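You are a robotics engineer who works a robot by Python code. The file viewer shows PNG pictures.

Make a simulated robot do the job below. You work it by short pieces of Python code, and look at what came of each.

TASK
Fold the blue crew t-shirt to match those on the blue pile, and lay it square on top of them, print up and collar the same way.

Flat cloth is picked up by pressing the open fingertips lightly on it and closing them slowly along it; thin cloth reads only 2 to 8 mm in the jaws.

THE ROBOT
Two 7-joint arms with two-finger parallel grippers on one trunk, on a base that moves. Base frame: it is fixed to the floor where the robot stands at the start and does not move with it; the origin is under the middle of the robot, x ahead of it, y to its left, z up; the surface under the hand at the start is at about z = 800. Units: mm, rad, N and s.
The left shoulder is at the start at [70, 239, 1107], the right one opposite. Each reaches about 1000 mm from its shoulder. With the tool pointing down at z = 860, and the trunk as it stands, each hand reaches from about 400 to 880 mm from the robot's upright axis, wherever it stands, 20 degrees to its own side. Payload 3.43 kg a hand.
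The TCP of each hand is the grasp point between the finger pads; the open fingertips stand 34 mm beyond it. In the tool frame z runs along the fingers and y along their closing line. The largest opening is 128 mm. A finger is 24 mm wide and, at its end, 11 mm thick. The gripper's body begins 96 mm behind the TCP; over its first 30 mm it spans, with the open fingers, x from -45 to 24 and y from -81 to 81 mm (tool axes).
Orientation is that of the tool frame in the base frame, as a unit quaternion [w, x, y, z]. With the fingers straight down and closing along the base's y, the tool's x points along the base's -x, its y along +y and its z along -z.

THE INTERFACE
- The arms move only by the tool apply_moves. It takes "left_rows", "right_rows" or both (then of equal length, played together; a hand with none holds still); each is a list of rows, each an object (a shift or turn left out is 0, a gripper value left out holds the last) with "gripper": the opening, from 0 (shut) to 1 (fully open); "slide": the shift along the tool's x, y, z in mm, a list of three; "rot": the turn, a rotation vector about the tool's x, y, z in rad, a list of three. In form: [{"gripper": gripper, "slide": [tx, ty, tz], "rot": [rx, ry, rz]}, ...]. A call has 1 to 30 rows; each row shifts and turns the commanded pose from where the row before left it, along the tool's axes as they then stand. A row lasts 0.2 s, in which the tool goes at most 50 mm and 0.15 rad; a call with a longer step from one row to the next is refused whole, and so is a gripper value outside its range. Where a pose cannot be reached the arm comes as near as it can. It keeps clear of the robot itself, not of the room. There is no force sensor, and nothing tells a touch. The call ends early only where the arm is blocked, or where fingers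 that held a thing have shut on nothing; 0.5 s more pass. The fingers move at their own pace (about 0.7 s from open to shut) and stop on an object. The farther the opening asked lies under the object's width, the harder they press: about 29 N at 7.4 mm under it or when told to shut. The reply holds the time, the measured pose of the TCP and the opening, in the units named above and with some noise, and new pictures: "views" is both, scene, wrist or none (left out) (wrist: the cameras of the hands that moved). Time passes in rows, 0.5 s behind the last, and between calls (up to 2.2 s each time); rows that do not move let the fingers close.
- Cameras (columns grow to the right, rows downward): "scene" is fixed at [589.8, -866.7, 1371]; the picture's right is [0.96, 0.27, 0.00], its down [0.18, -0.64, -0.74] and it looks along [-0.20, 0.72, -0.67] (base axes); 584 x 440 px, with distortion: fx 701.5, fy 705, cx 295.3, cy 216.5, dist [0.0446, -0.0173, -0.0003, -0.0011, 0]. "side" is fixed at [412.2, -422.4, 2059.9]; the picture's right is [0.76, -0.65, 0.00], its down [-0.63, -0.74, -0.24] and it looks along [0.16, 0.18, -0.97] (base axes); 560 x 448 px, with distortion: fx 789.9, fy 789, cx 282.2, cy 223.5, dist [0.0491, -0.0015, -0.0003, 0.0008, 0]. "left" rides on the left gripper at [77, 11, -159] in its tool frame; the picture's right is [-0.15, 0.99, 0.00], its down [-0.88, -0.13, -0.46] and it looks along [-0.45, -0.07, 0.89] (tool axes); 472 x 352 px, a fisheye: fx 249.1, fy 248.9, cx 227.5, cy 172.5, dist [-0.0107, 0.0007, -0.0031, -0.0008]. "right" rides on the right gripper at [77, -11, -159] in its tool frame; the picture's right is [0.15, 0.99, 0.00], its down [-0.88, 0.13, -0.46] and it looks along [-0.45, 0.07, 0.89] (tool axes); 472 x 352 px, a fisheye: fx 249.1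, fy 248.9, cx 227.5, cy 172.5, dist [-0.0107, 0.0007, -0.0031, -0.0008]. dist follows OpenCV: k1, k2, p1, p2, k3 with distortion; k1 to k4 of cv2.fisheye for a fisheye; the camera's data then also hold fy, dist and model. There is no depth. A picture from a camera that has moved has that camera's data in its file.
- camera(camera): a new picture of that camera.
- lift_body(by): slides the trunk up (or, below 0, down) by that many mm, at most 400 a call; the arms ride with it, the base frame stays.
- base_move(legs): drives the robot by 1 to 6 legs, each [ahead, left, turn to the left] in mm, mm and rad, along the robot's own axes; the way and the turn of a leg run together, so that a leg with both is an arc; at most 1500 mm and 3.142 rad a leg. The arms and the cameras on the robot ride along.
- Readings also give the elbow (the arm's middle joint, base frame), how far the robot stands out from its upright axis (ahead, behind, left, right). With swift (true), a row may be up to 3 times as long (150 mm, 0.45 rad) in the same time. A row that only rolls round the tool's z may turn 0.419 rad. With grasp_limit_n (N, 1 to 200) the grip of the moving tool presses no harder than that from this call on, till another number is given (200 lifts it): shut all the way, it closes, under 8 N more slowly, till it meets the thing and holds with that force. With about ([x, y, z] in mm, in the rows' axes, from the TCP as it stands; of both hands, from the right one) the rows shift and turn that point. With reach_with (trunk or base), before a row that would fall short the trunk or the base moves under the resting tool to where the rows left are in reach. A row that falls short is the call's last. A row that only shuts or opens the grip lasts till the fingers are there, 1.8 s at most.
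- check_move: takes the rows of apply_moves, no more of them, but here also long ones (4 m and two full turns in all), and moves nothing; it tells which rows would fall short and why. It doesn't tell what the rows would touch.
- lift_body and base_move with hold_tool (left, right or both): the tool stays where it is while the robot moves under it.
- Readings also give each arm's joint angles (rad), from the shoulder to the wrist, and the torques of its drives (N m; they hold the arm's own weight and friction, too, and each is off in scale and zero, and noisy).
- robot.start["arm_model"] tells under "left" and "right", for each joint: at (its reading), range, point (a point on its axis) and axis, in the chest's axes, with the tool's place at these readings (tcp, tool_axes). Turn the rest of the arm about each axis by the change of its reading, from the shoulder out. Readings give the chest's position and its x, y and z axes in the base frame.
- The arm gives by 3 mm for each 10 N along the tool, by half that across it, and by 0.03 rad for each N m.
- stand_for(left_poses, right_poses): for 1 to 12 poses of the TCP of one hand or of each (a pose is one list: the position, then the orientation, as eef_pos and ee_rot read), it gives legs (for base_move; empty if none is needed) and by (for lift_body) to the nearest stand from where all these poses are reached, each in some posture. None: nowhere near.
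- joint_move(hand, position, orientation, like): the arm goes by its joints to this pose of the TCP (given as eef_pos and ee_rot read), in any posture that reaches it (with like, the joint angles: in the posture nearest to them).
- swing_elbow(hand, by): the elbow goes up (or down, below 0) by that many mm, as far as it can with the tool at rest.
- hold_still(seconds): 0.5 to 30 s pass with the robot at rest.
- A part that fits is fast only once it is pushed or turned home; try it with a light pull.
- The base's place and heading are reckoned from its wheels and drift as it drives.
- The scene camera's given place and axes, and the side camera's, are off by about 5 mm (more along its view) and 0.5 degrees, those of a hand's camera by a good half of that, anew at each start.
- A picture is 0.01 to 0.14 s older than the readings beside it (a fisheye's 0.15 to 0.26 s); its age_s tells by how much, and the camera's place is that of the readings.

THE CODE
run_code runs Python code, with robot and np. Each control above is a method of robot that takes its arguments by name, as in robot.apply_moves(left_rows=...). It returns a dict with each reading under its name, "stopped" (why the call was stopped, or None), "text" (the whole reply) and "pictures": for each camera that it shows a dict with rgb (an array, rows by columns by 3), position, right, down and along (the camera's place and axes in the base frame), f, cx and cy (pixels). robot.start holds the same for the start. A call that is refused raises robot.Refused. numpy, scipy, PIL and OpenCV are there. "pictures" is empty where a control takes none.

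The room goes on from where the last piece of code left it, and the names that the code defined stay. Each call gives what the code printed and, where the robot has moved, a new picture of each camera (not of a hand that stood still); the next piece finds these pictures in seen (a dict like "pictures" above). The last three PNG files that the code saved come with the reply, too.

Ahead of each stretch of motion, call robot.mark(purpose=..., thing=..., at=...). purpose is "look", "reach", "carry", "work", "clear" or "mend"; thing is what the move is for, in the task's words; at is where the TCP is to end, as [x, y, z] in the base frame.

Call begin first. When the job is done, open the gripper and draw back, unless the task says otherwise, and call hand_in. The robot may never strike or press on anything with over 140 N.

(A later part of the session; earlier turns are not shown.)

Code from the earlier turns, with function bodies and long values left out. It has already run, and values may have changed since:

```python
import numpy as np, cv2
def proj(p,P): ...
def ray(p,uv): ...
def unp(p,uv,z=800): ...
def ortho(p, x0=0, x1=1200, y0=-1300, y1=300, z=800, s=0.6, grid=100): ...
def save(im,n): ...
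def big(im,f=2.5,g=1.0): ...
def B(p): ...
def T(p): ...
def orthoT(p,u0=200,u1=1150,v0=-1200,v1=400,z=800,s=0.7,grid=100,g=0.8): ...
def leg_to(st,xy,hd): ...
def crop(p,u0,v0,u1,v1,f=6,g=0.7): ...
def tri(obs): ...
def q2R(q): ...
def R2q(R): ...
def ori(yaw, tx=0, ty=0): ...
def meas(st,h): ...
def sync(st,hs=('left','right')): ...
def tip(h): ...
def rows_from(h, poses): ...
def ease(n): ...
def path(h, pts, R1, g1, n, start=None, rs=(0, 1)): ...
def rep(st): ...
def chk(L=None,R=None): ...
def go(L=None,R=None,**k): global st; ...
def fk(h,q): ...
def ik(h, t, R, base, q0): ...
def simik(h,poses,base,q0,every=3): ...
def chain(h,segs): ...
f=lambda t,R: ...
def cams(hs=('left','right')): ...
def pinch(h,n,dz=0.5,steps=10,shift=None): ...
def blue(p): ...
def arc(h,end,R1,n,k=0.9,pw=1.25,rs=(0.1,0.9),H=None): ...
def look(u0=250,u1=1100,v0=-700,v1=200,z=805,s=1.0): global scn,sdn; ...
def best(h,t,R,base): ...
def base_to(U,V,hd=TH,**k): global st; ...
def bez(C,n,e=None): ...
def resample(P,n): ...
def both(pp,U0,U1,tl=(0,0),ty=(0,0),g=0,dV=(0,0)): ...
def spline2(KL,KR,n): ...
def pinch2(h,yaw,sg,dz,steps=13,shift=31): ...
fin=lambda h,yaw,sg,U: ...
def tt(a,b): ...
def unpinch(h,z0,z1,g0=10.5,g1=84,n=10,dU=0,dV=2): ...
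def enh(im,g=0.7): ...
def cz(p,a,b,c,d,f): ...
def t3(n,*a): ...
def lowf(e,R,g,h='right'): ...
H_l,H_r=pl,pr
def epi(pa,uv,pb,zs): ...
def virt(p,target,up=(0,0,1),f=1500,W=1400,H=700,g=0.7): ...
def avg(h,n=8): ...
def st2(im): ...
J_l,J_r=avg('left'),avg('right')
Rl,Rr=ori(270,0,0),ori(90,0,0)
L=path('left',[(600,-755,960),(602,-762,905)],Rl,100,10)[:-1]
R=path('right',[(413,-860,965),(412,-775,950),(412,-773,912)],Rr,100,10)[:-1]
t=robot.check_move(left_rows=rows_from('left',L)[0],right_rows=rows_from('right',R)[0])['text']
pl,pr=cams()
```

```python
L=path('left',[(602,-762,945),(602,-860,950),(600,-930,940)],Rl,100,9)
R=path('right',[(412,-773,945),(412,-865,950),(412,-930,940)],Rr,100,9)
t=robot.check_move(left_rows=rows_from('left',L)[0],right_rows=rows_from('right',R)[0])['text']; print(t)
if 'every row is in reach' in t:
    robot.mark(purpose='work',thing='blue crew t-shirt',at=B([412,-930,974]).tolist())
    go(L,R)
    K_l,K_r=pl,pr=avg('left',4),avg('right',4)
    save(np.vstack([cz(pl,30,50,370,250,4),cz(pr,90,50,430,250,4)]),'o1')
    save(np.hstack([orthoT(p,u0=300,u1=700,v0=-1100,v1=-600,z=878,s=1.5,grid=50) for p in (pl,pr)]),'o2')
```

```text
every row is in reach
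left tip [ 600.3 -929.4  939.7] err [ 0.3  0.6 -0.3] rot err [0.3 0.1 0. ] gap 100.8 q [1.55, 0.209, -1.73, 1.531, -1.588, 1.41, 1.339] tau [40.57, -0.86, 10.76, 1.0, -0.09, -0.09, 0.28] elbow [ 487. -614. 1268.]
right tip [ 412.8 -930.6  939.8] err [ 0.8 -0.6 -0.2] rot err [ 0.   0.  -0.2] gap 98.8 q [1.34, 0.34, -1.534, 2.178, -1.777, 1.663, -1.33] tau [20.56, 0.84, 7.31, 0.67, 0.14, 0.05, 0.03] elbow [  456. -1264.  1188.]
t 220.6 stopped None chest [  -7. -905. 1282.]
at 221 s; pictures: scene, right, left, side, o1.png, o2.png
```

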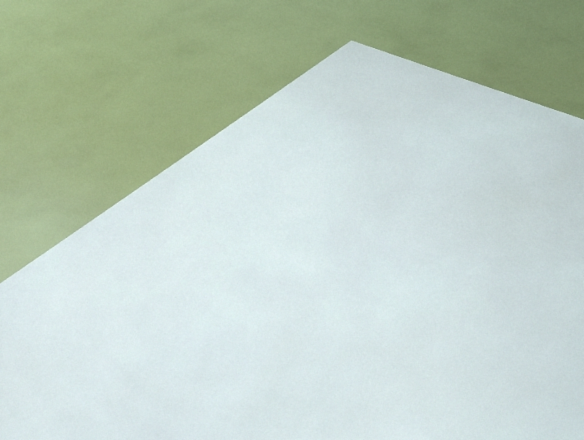

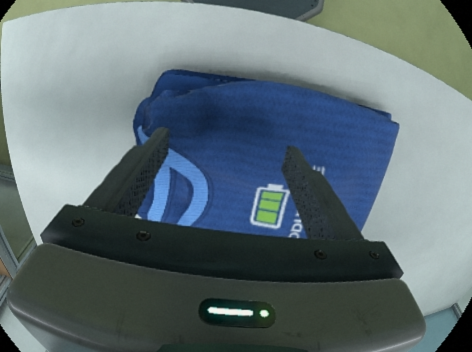

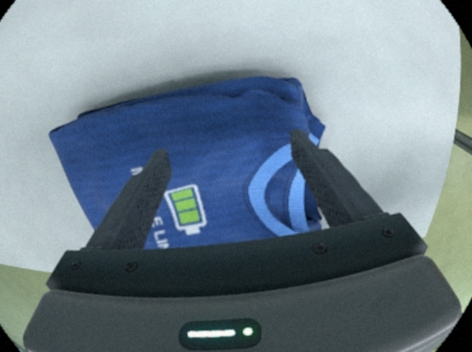

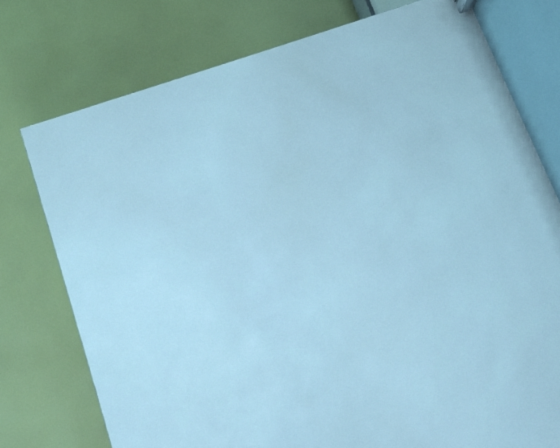

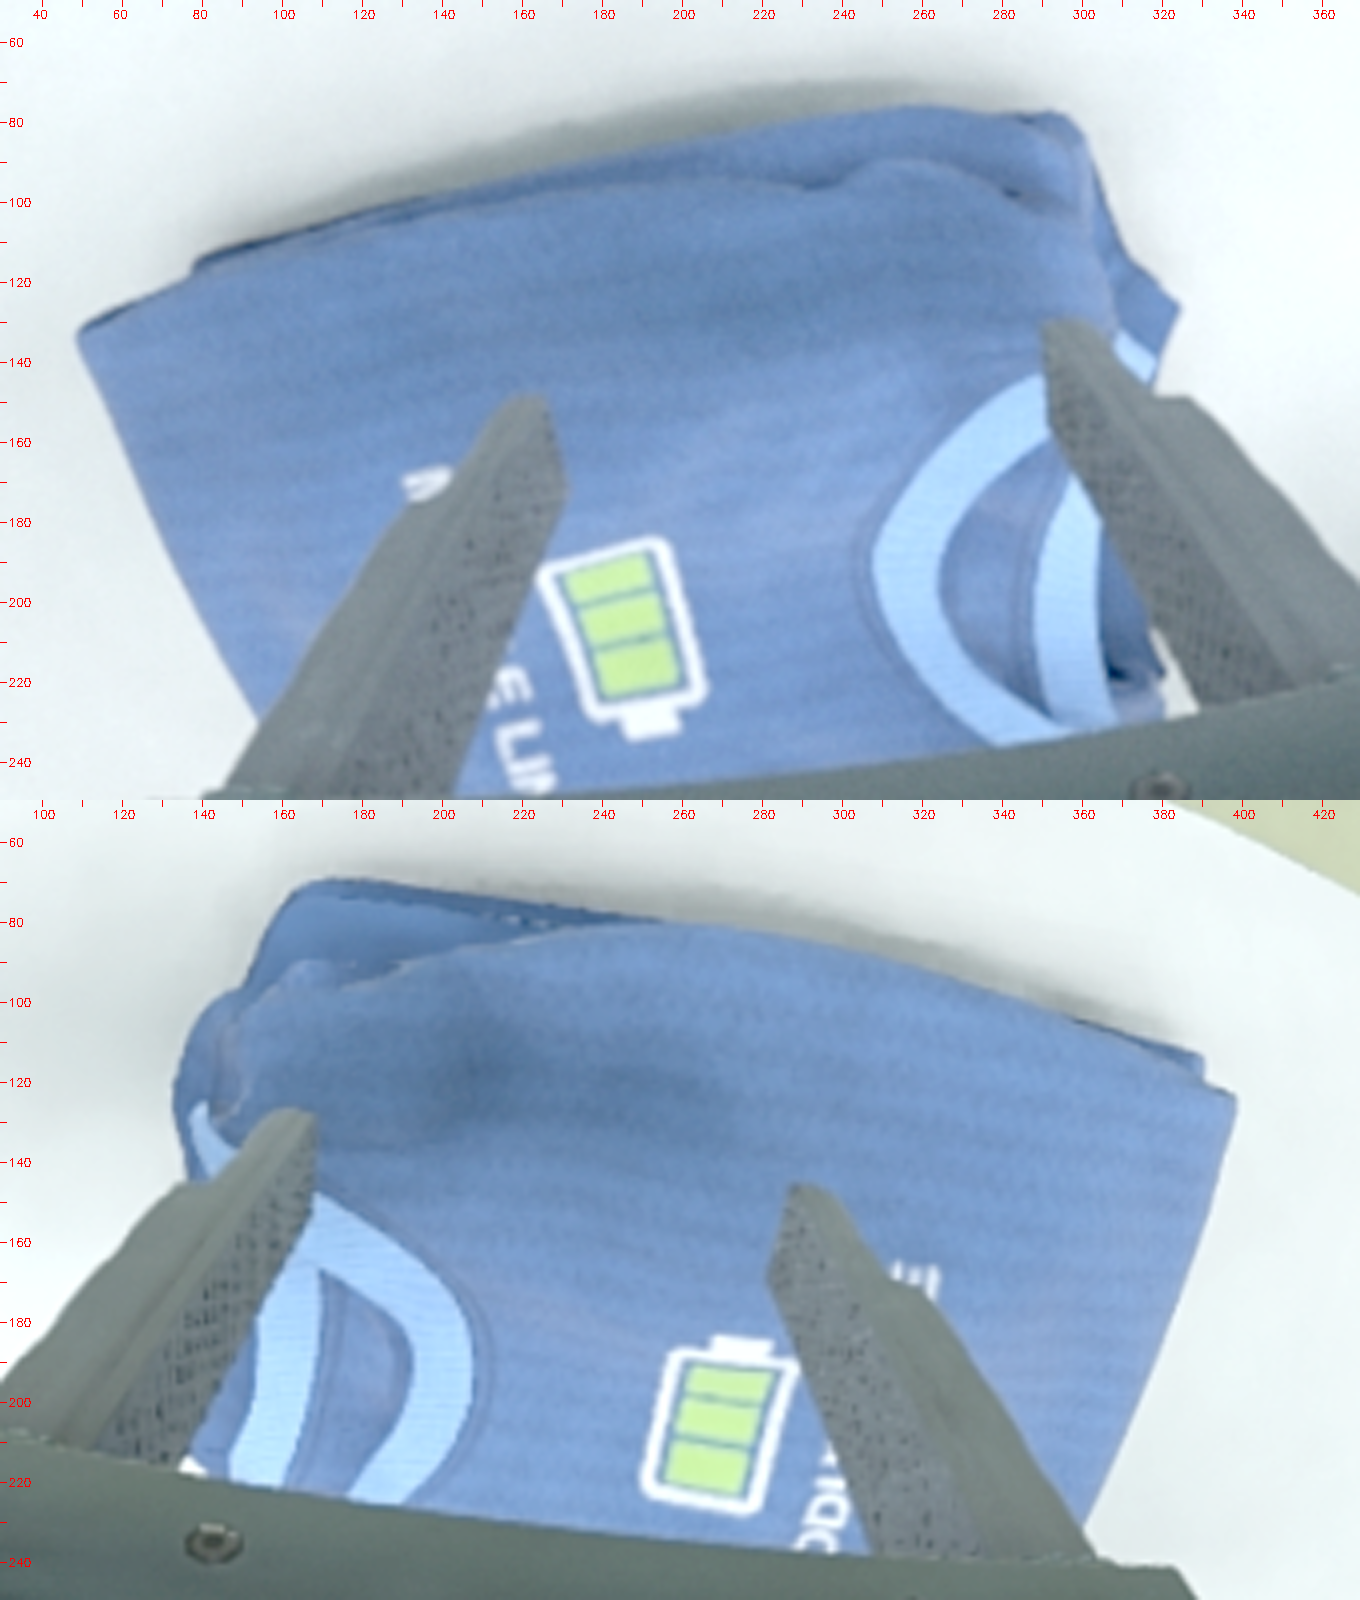

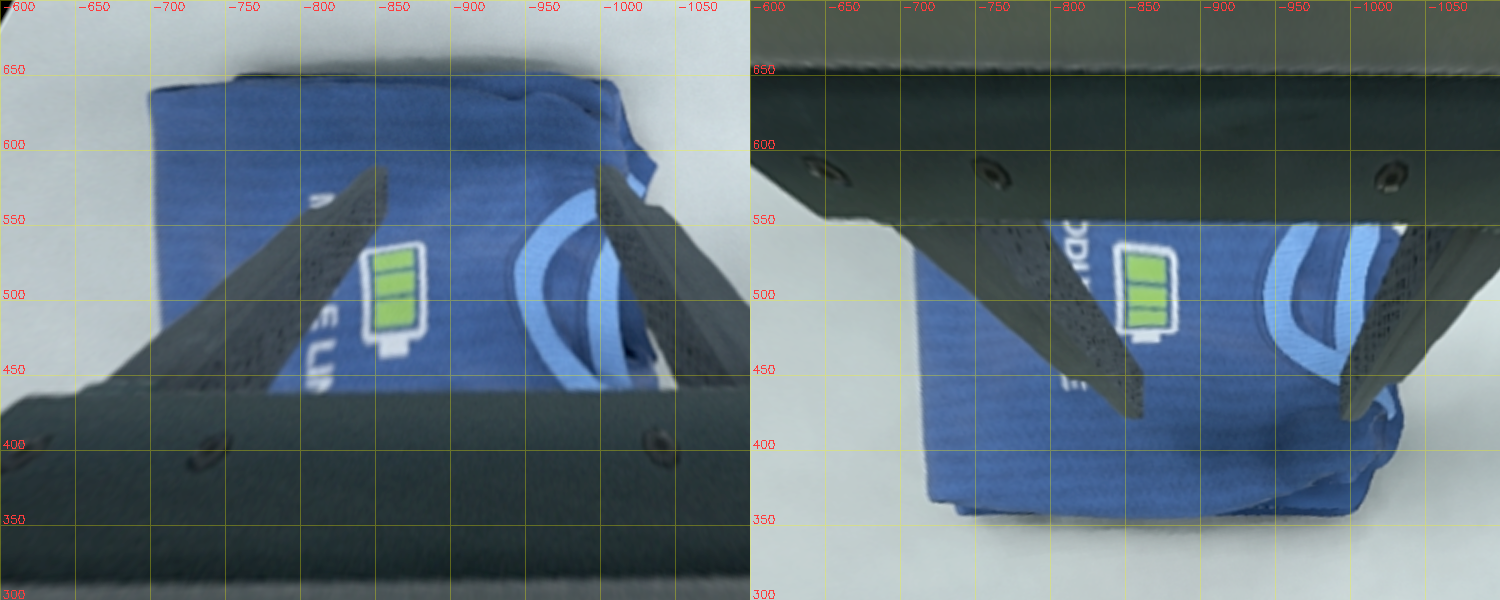

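```python
t3('batt far +V',(pl,(163,192)),(pr,(278,228)))
t3('batt far -V',(pl,(196,183.5)),(pr,(249,224)))
t3('nub',(pl,(192,233.5)),(pr,(275,184)))
t3('inner near corner',(pl,(296,231)),(pr,(169.5,166)))
for z in (870,880,890,900): print(z,'E',T(unp(pr,(318,165.5),z))[0].round(),'M',T(unp(pl,(135,166.5),z))[0].round(),'fold',T(unp(pr,(398,124),z))[0].round(),T(unp(pl,(49,133),z))[0].round())
```

```text
batt far +V [ 536. -843.  882.] [1.4 1.3]
batt far -V [ 538. -883.  876.] [0.3 0.3]
nub [ 469. -864.  885.] [1.2 1.5]
inner near corner [ 459. -993.  893.] [4.3 5.1]
870 E [ 443. -814.  870.] M [ 569. -810.  870.] fold [ 368. -714.  870.] [ 638. -693.  870.]
880 E [ 439. -819.  880.] M [ 573. -815.  880.] fold [ 366. -723.  880.] [ 639. -703.  880.]
890 E [ 435. -823.  890.] M [ 577. -820.  890.] fold [ 365. -732.  890.] [ 641. -712.  890.]
900 E [ 431. -828.  900.] M [ 581. -825.  900.] fold [ 364. -740.  900.] [ 642. -722.  900.]
at 221 s; pictures: none, as the robot has not moved
```

```python
def smooth(h,U,z0,zend,V1=-890):
    yaw=270 if h=='left' else 90; s=1 if h=='left' else -1
    R0=ori(yaw,0,0); g0=84
    c=np.array([U,V1-5.5-g0/2,z0])
    out=path(h,[c+np.array([0,0,40]),c+np.array([0,0,14])],R0,g0,5)[:-1]
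    out+=[(c+np.array([0,0,dz]),R0,g0) for dz in (12,5,1,0,0)]
    for i in range(1,8):
        f=i/7; g=g0+(126-g0)*f; zi=z0+1.0; zo=z0+1.5+(zend-z0-1.5)*f
        a=np.degrees(np.arcsin((zi-zo)/(g+11)))
        out.append((np.array([U,V1-5.5-g/2,(zi+zo)/2]),ori(yaw,s*a,0),g))
    return out
L=smooth('left',613,866,862); R=smooth('right',407,868.5,864)
L+=path('left',[L[-1][0]+np.array([0,0,70]),(640,-900,1040)],ori(270,0,0),128,8,start=L[-1])
R+=path('right',[R[-1][0]+np.array([0,0,70]),(400,-900,1040)],ori(90,0,5),128,8,start=R[-1])
t=robot.check_move(left_rows=rows_from('left',L)[0],right_rows=rows_from('right',R)[0])['text']; print(t,len(L))
if 'every row is in reach' in t:
    robot.mark(purpose='work',thing='blue crew t-shirt',at=B([407,-958,900]).tolist())
    go(L[:16],R[:16])
    robot.mark(purpose='clear',thing='blue crew t-shirt',at=B([400,-900,1074]).tolist())
    go(L[16:],R[16:])
    M_l,M_r=pl,pr=avg('left',4),avg('right',4)
    save(np.vstack([cz(pl,90,40,350,240,4),cz(pr,100,40,360,240,4)]),'o1')
    save(np.hstack([orthoT(p,u0=300,u1=700,v0=-1100,v1=-600,z=872,s=1.5,grid=50) for p in (pl,pr)]),'o2')
```

```text
every row is in reach 24
left tip [ 613.7 -955.8  865.7] err [0.7 2.7 1.2] rot err [ 0.8 -0.   0.3] gap 126.3 q [1.463, 0.087, -1.805, 1.34, -1.642, 1.358, 1.297] tau [35.83, -4.42, 9.82, 2.31, 0.45, -1.07, 0.27] elbow [ 487. -667. 1227.]
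right tip [ 408.  -957.9  867.1] err [1.  0.6 0.4] rot err [-0.2  0.  -0.3] gap 126.0 q [1.223, 0.445, -1.616, 2.189, -1.948, 1.559, -1.403] tau [19.3, 2.19, 6.56, 2.13, 0.14, 0.36, 0.13] elbow [  428. -1305.  1143.]
t 224.4 stopped None chest [  -8. -905. 1280.]
left tip [ 639.9 -899.5 1039.9] err [-0.1  0.5 -0.1] rot err [0.  0.  0.3] gap 125.7 q [1.681, 0.251, -1.655, 1.447, -1.463, 1.527, 1.206] tau [42.24, -0.16, 10.24, -0.64, 0.07, 0.07, 0.25] elbow [ 482. -597. 1324.]
right tip [ 401.4 -899.5 1039.8] err [ 1.4  0.5 -0.2] rot err [-0.2 -0.  -0.1] gap 126.0 q [1.489, 0.251, -1.391, 2.108, -1.475, 1.728, -1.29] tau [21.54, 1.17, 8.31, -0.77, 0.18, -0.1, 0.06] elbow [  475. -1226.  1252.]
t 226.6 stopped None chest [  -7. -905. 1280.]
at 227 s; pictures: scene, right, left, side, o1.png, o2.png
```

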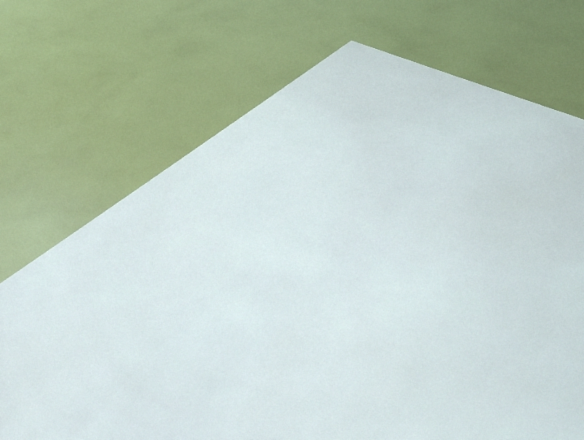

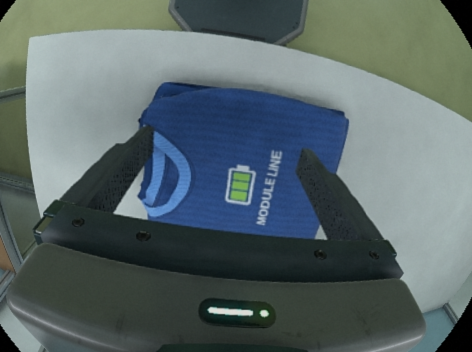

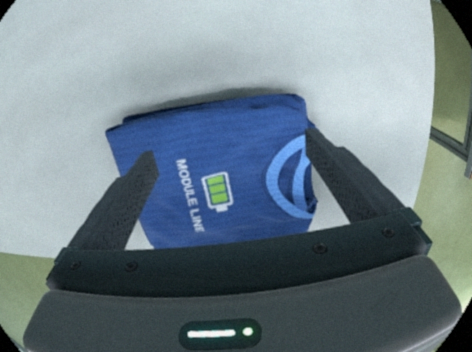

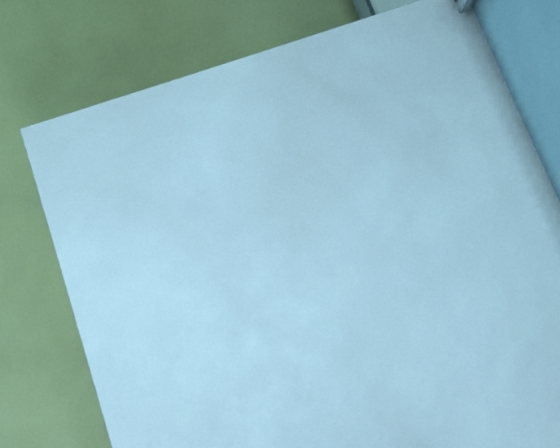

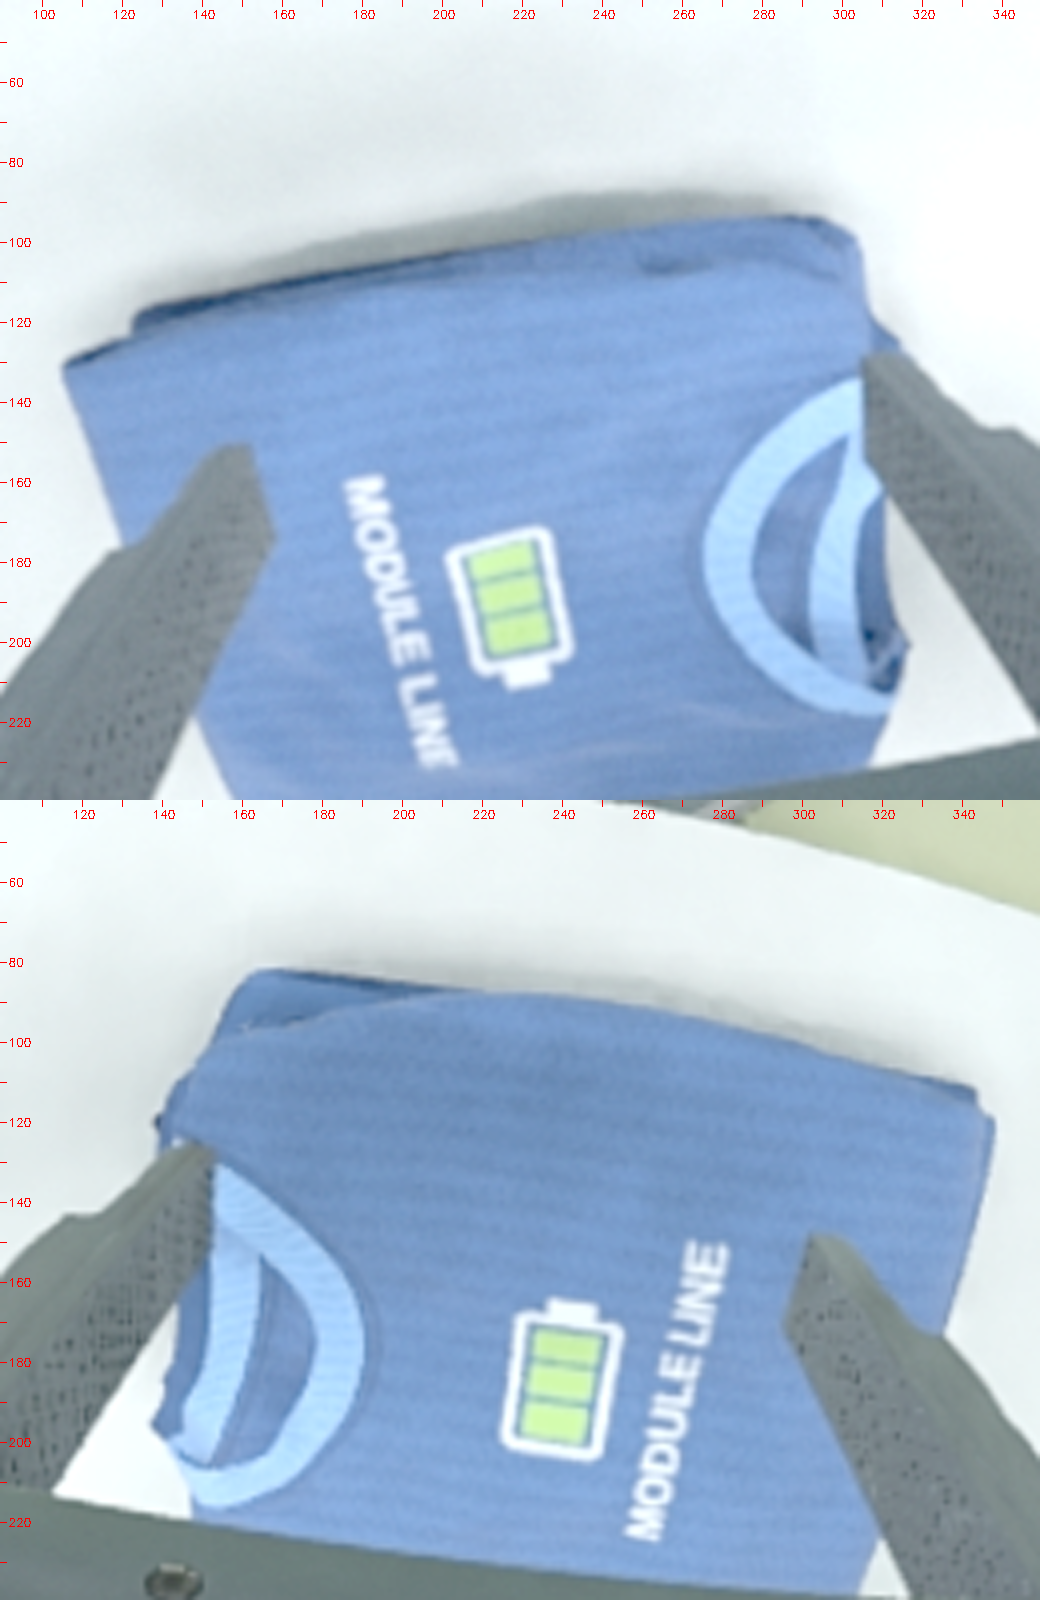

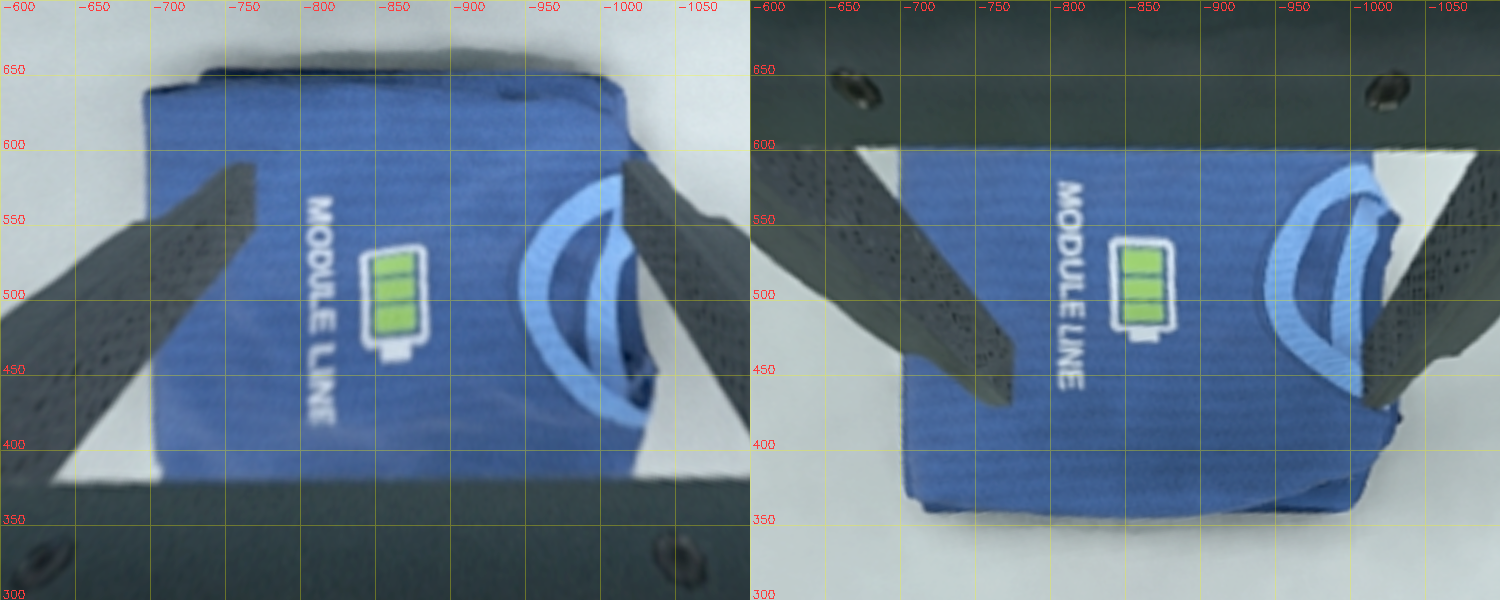

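```python
t3('M',(pl,(180,159.5)),(pr,(260,223.5)))
t3('E',(pl,(199.5,231)),(pr,(276,150.5)))
t3('batt far -V',(pl,(225,171.5)),(pr,(225.5,201)))
t3('nub',(pl,(221.5,211)),(pr,(242.5,164.5)))
t3('collar inner near',(pl,(293,205)),(pr,(164.5,153)))
t3('collar inner far',(pl,(302,149)),(pr,(152,207)))
t3('pile far peak',(pl,(315,127)),(pr,(137.5,195)))
t3('pile near peak',(pl,(317,201)),(pr,(138,120)))
print('pile near corner',T(unp(pr,(163,84),854))[0].round(),' fold corners',T(unp(pl,(105,131),872))[0].round(),T(unp(pr,(345,119),872))[0].round())
save(np.hstack([orthoT(p,u0=300,u1=700,v0=-1100,v1=-640,z=z,s=1.6,grid=50,g=0.6) for p,z in ((pl,855),(pr,855))]),'o1')
```

```text
M [ 572. -815.  881.] [0.2 0.2]
E [ 435. -820.  893.] [0.2 0.2]
batt far -V [ 538. -881.  876.] [0.2 0.2]
nub [ 468. -865.  884.] [0. 0.]
collar inner near [ 464. -986.  888.] [1.2 1.4]
collar inner far [  564. -1004.   884.] [0.9 0.8]
pile far peak [  578. -1048.   826.] [0.2 0.2]
pile near peak [  429. -1048.   838.] [1.  1.2]
pile near corner [  364. -1003.   854.]  fold corners [ 639. -696.  872.] [ 370. -711.  872.]
at 227 s; pictures: o1.png
```

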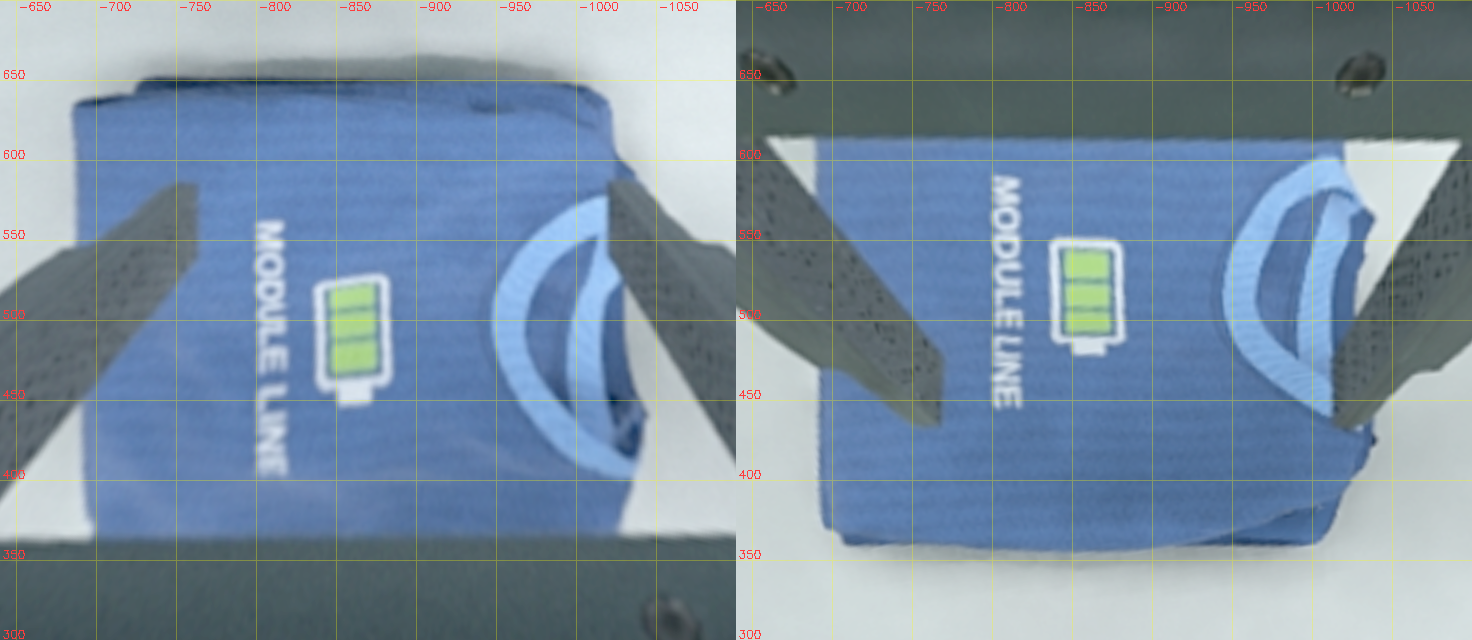

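Request:
hand_in()

```text
Handed in.
```

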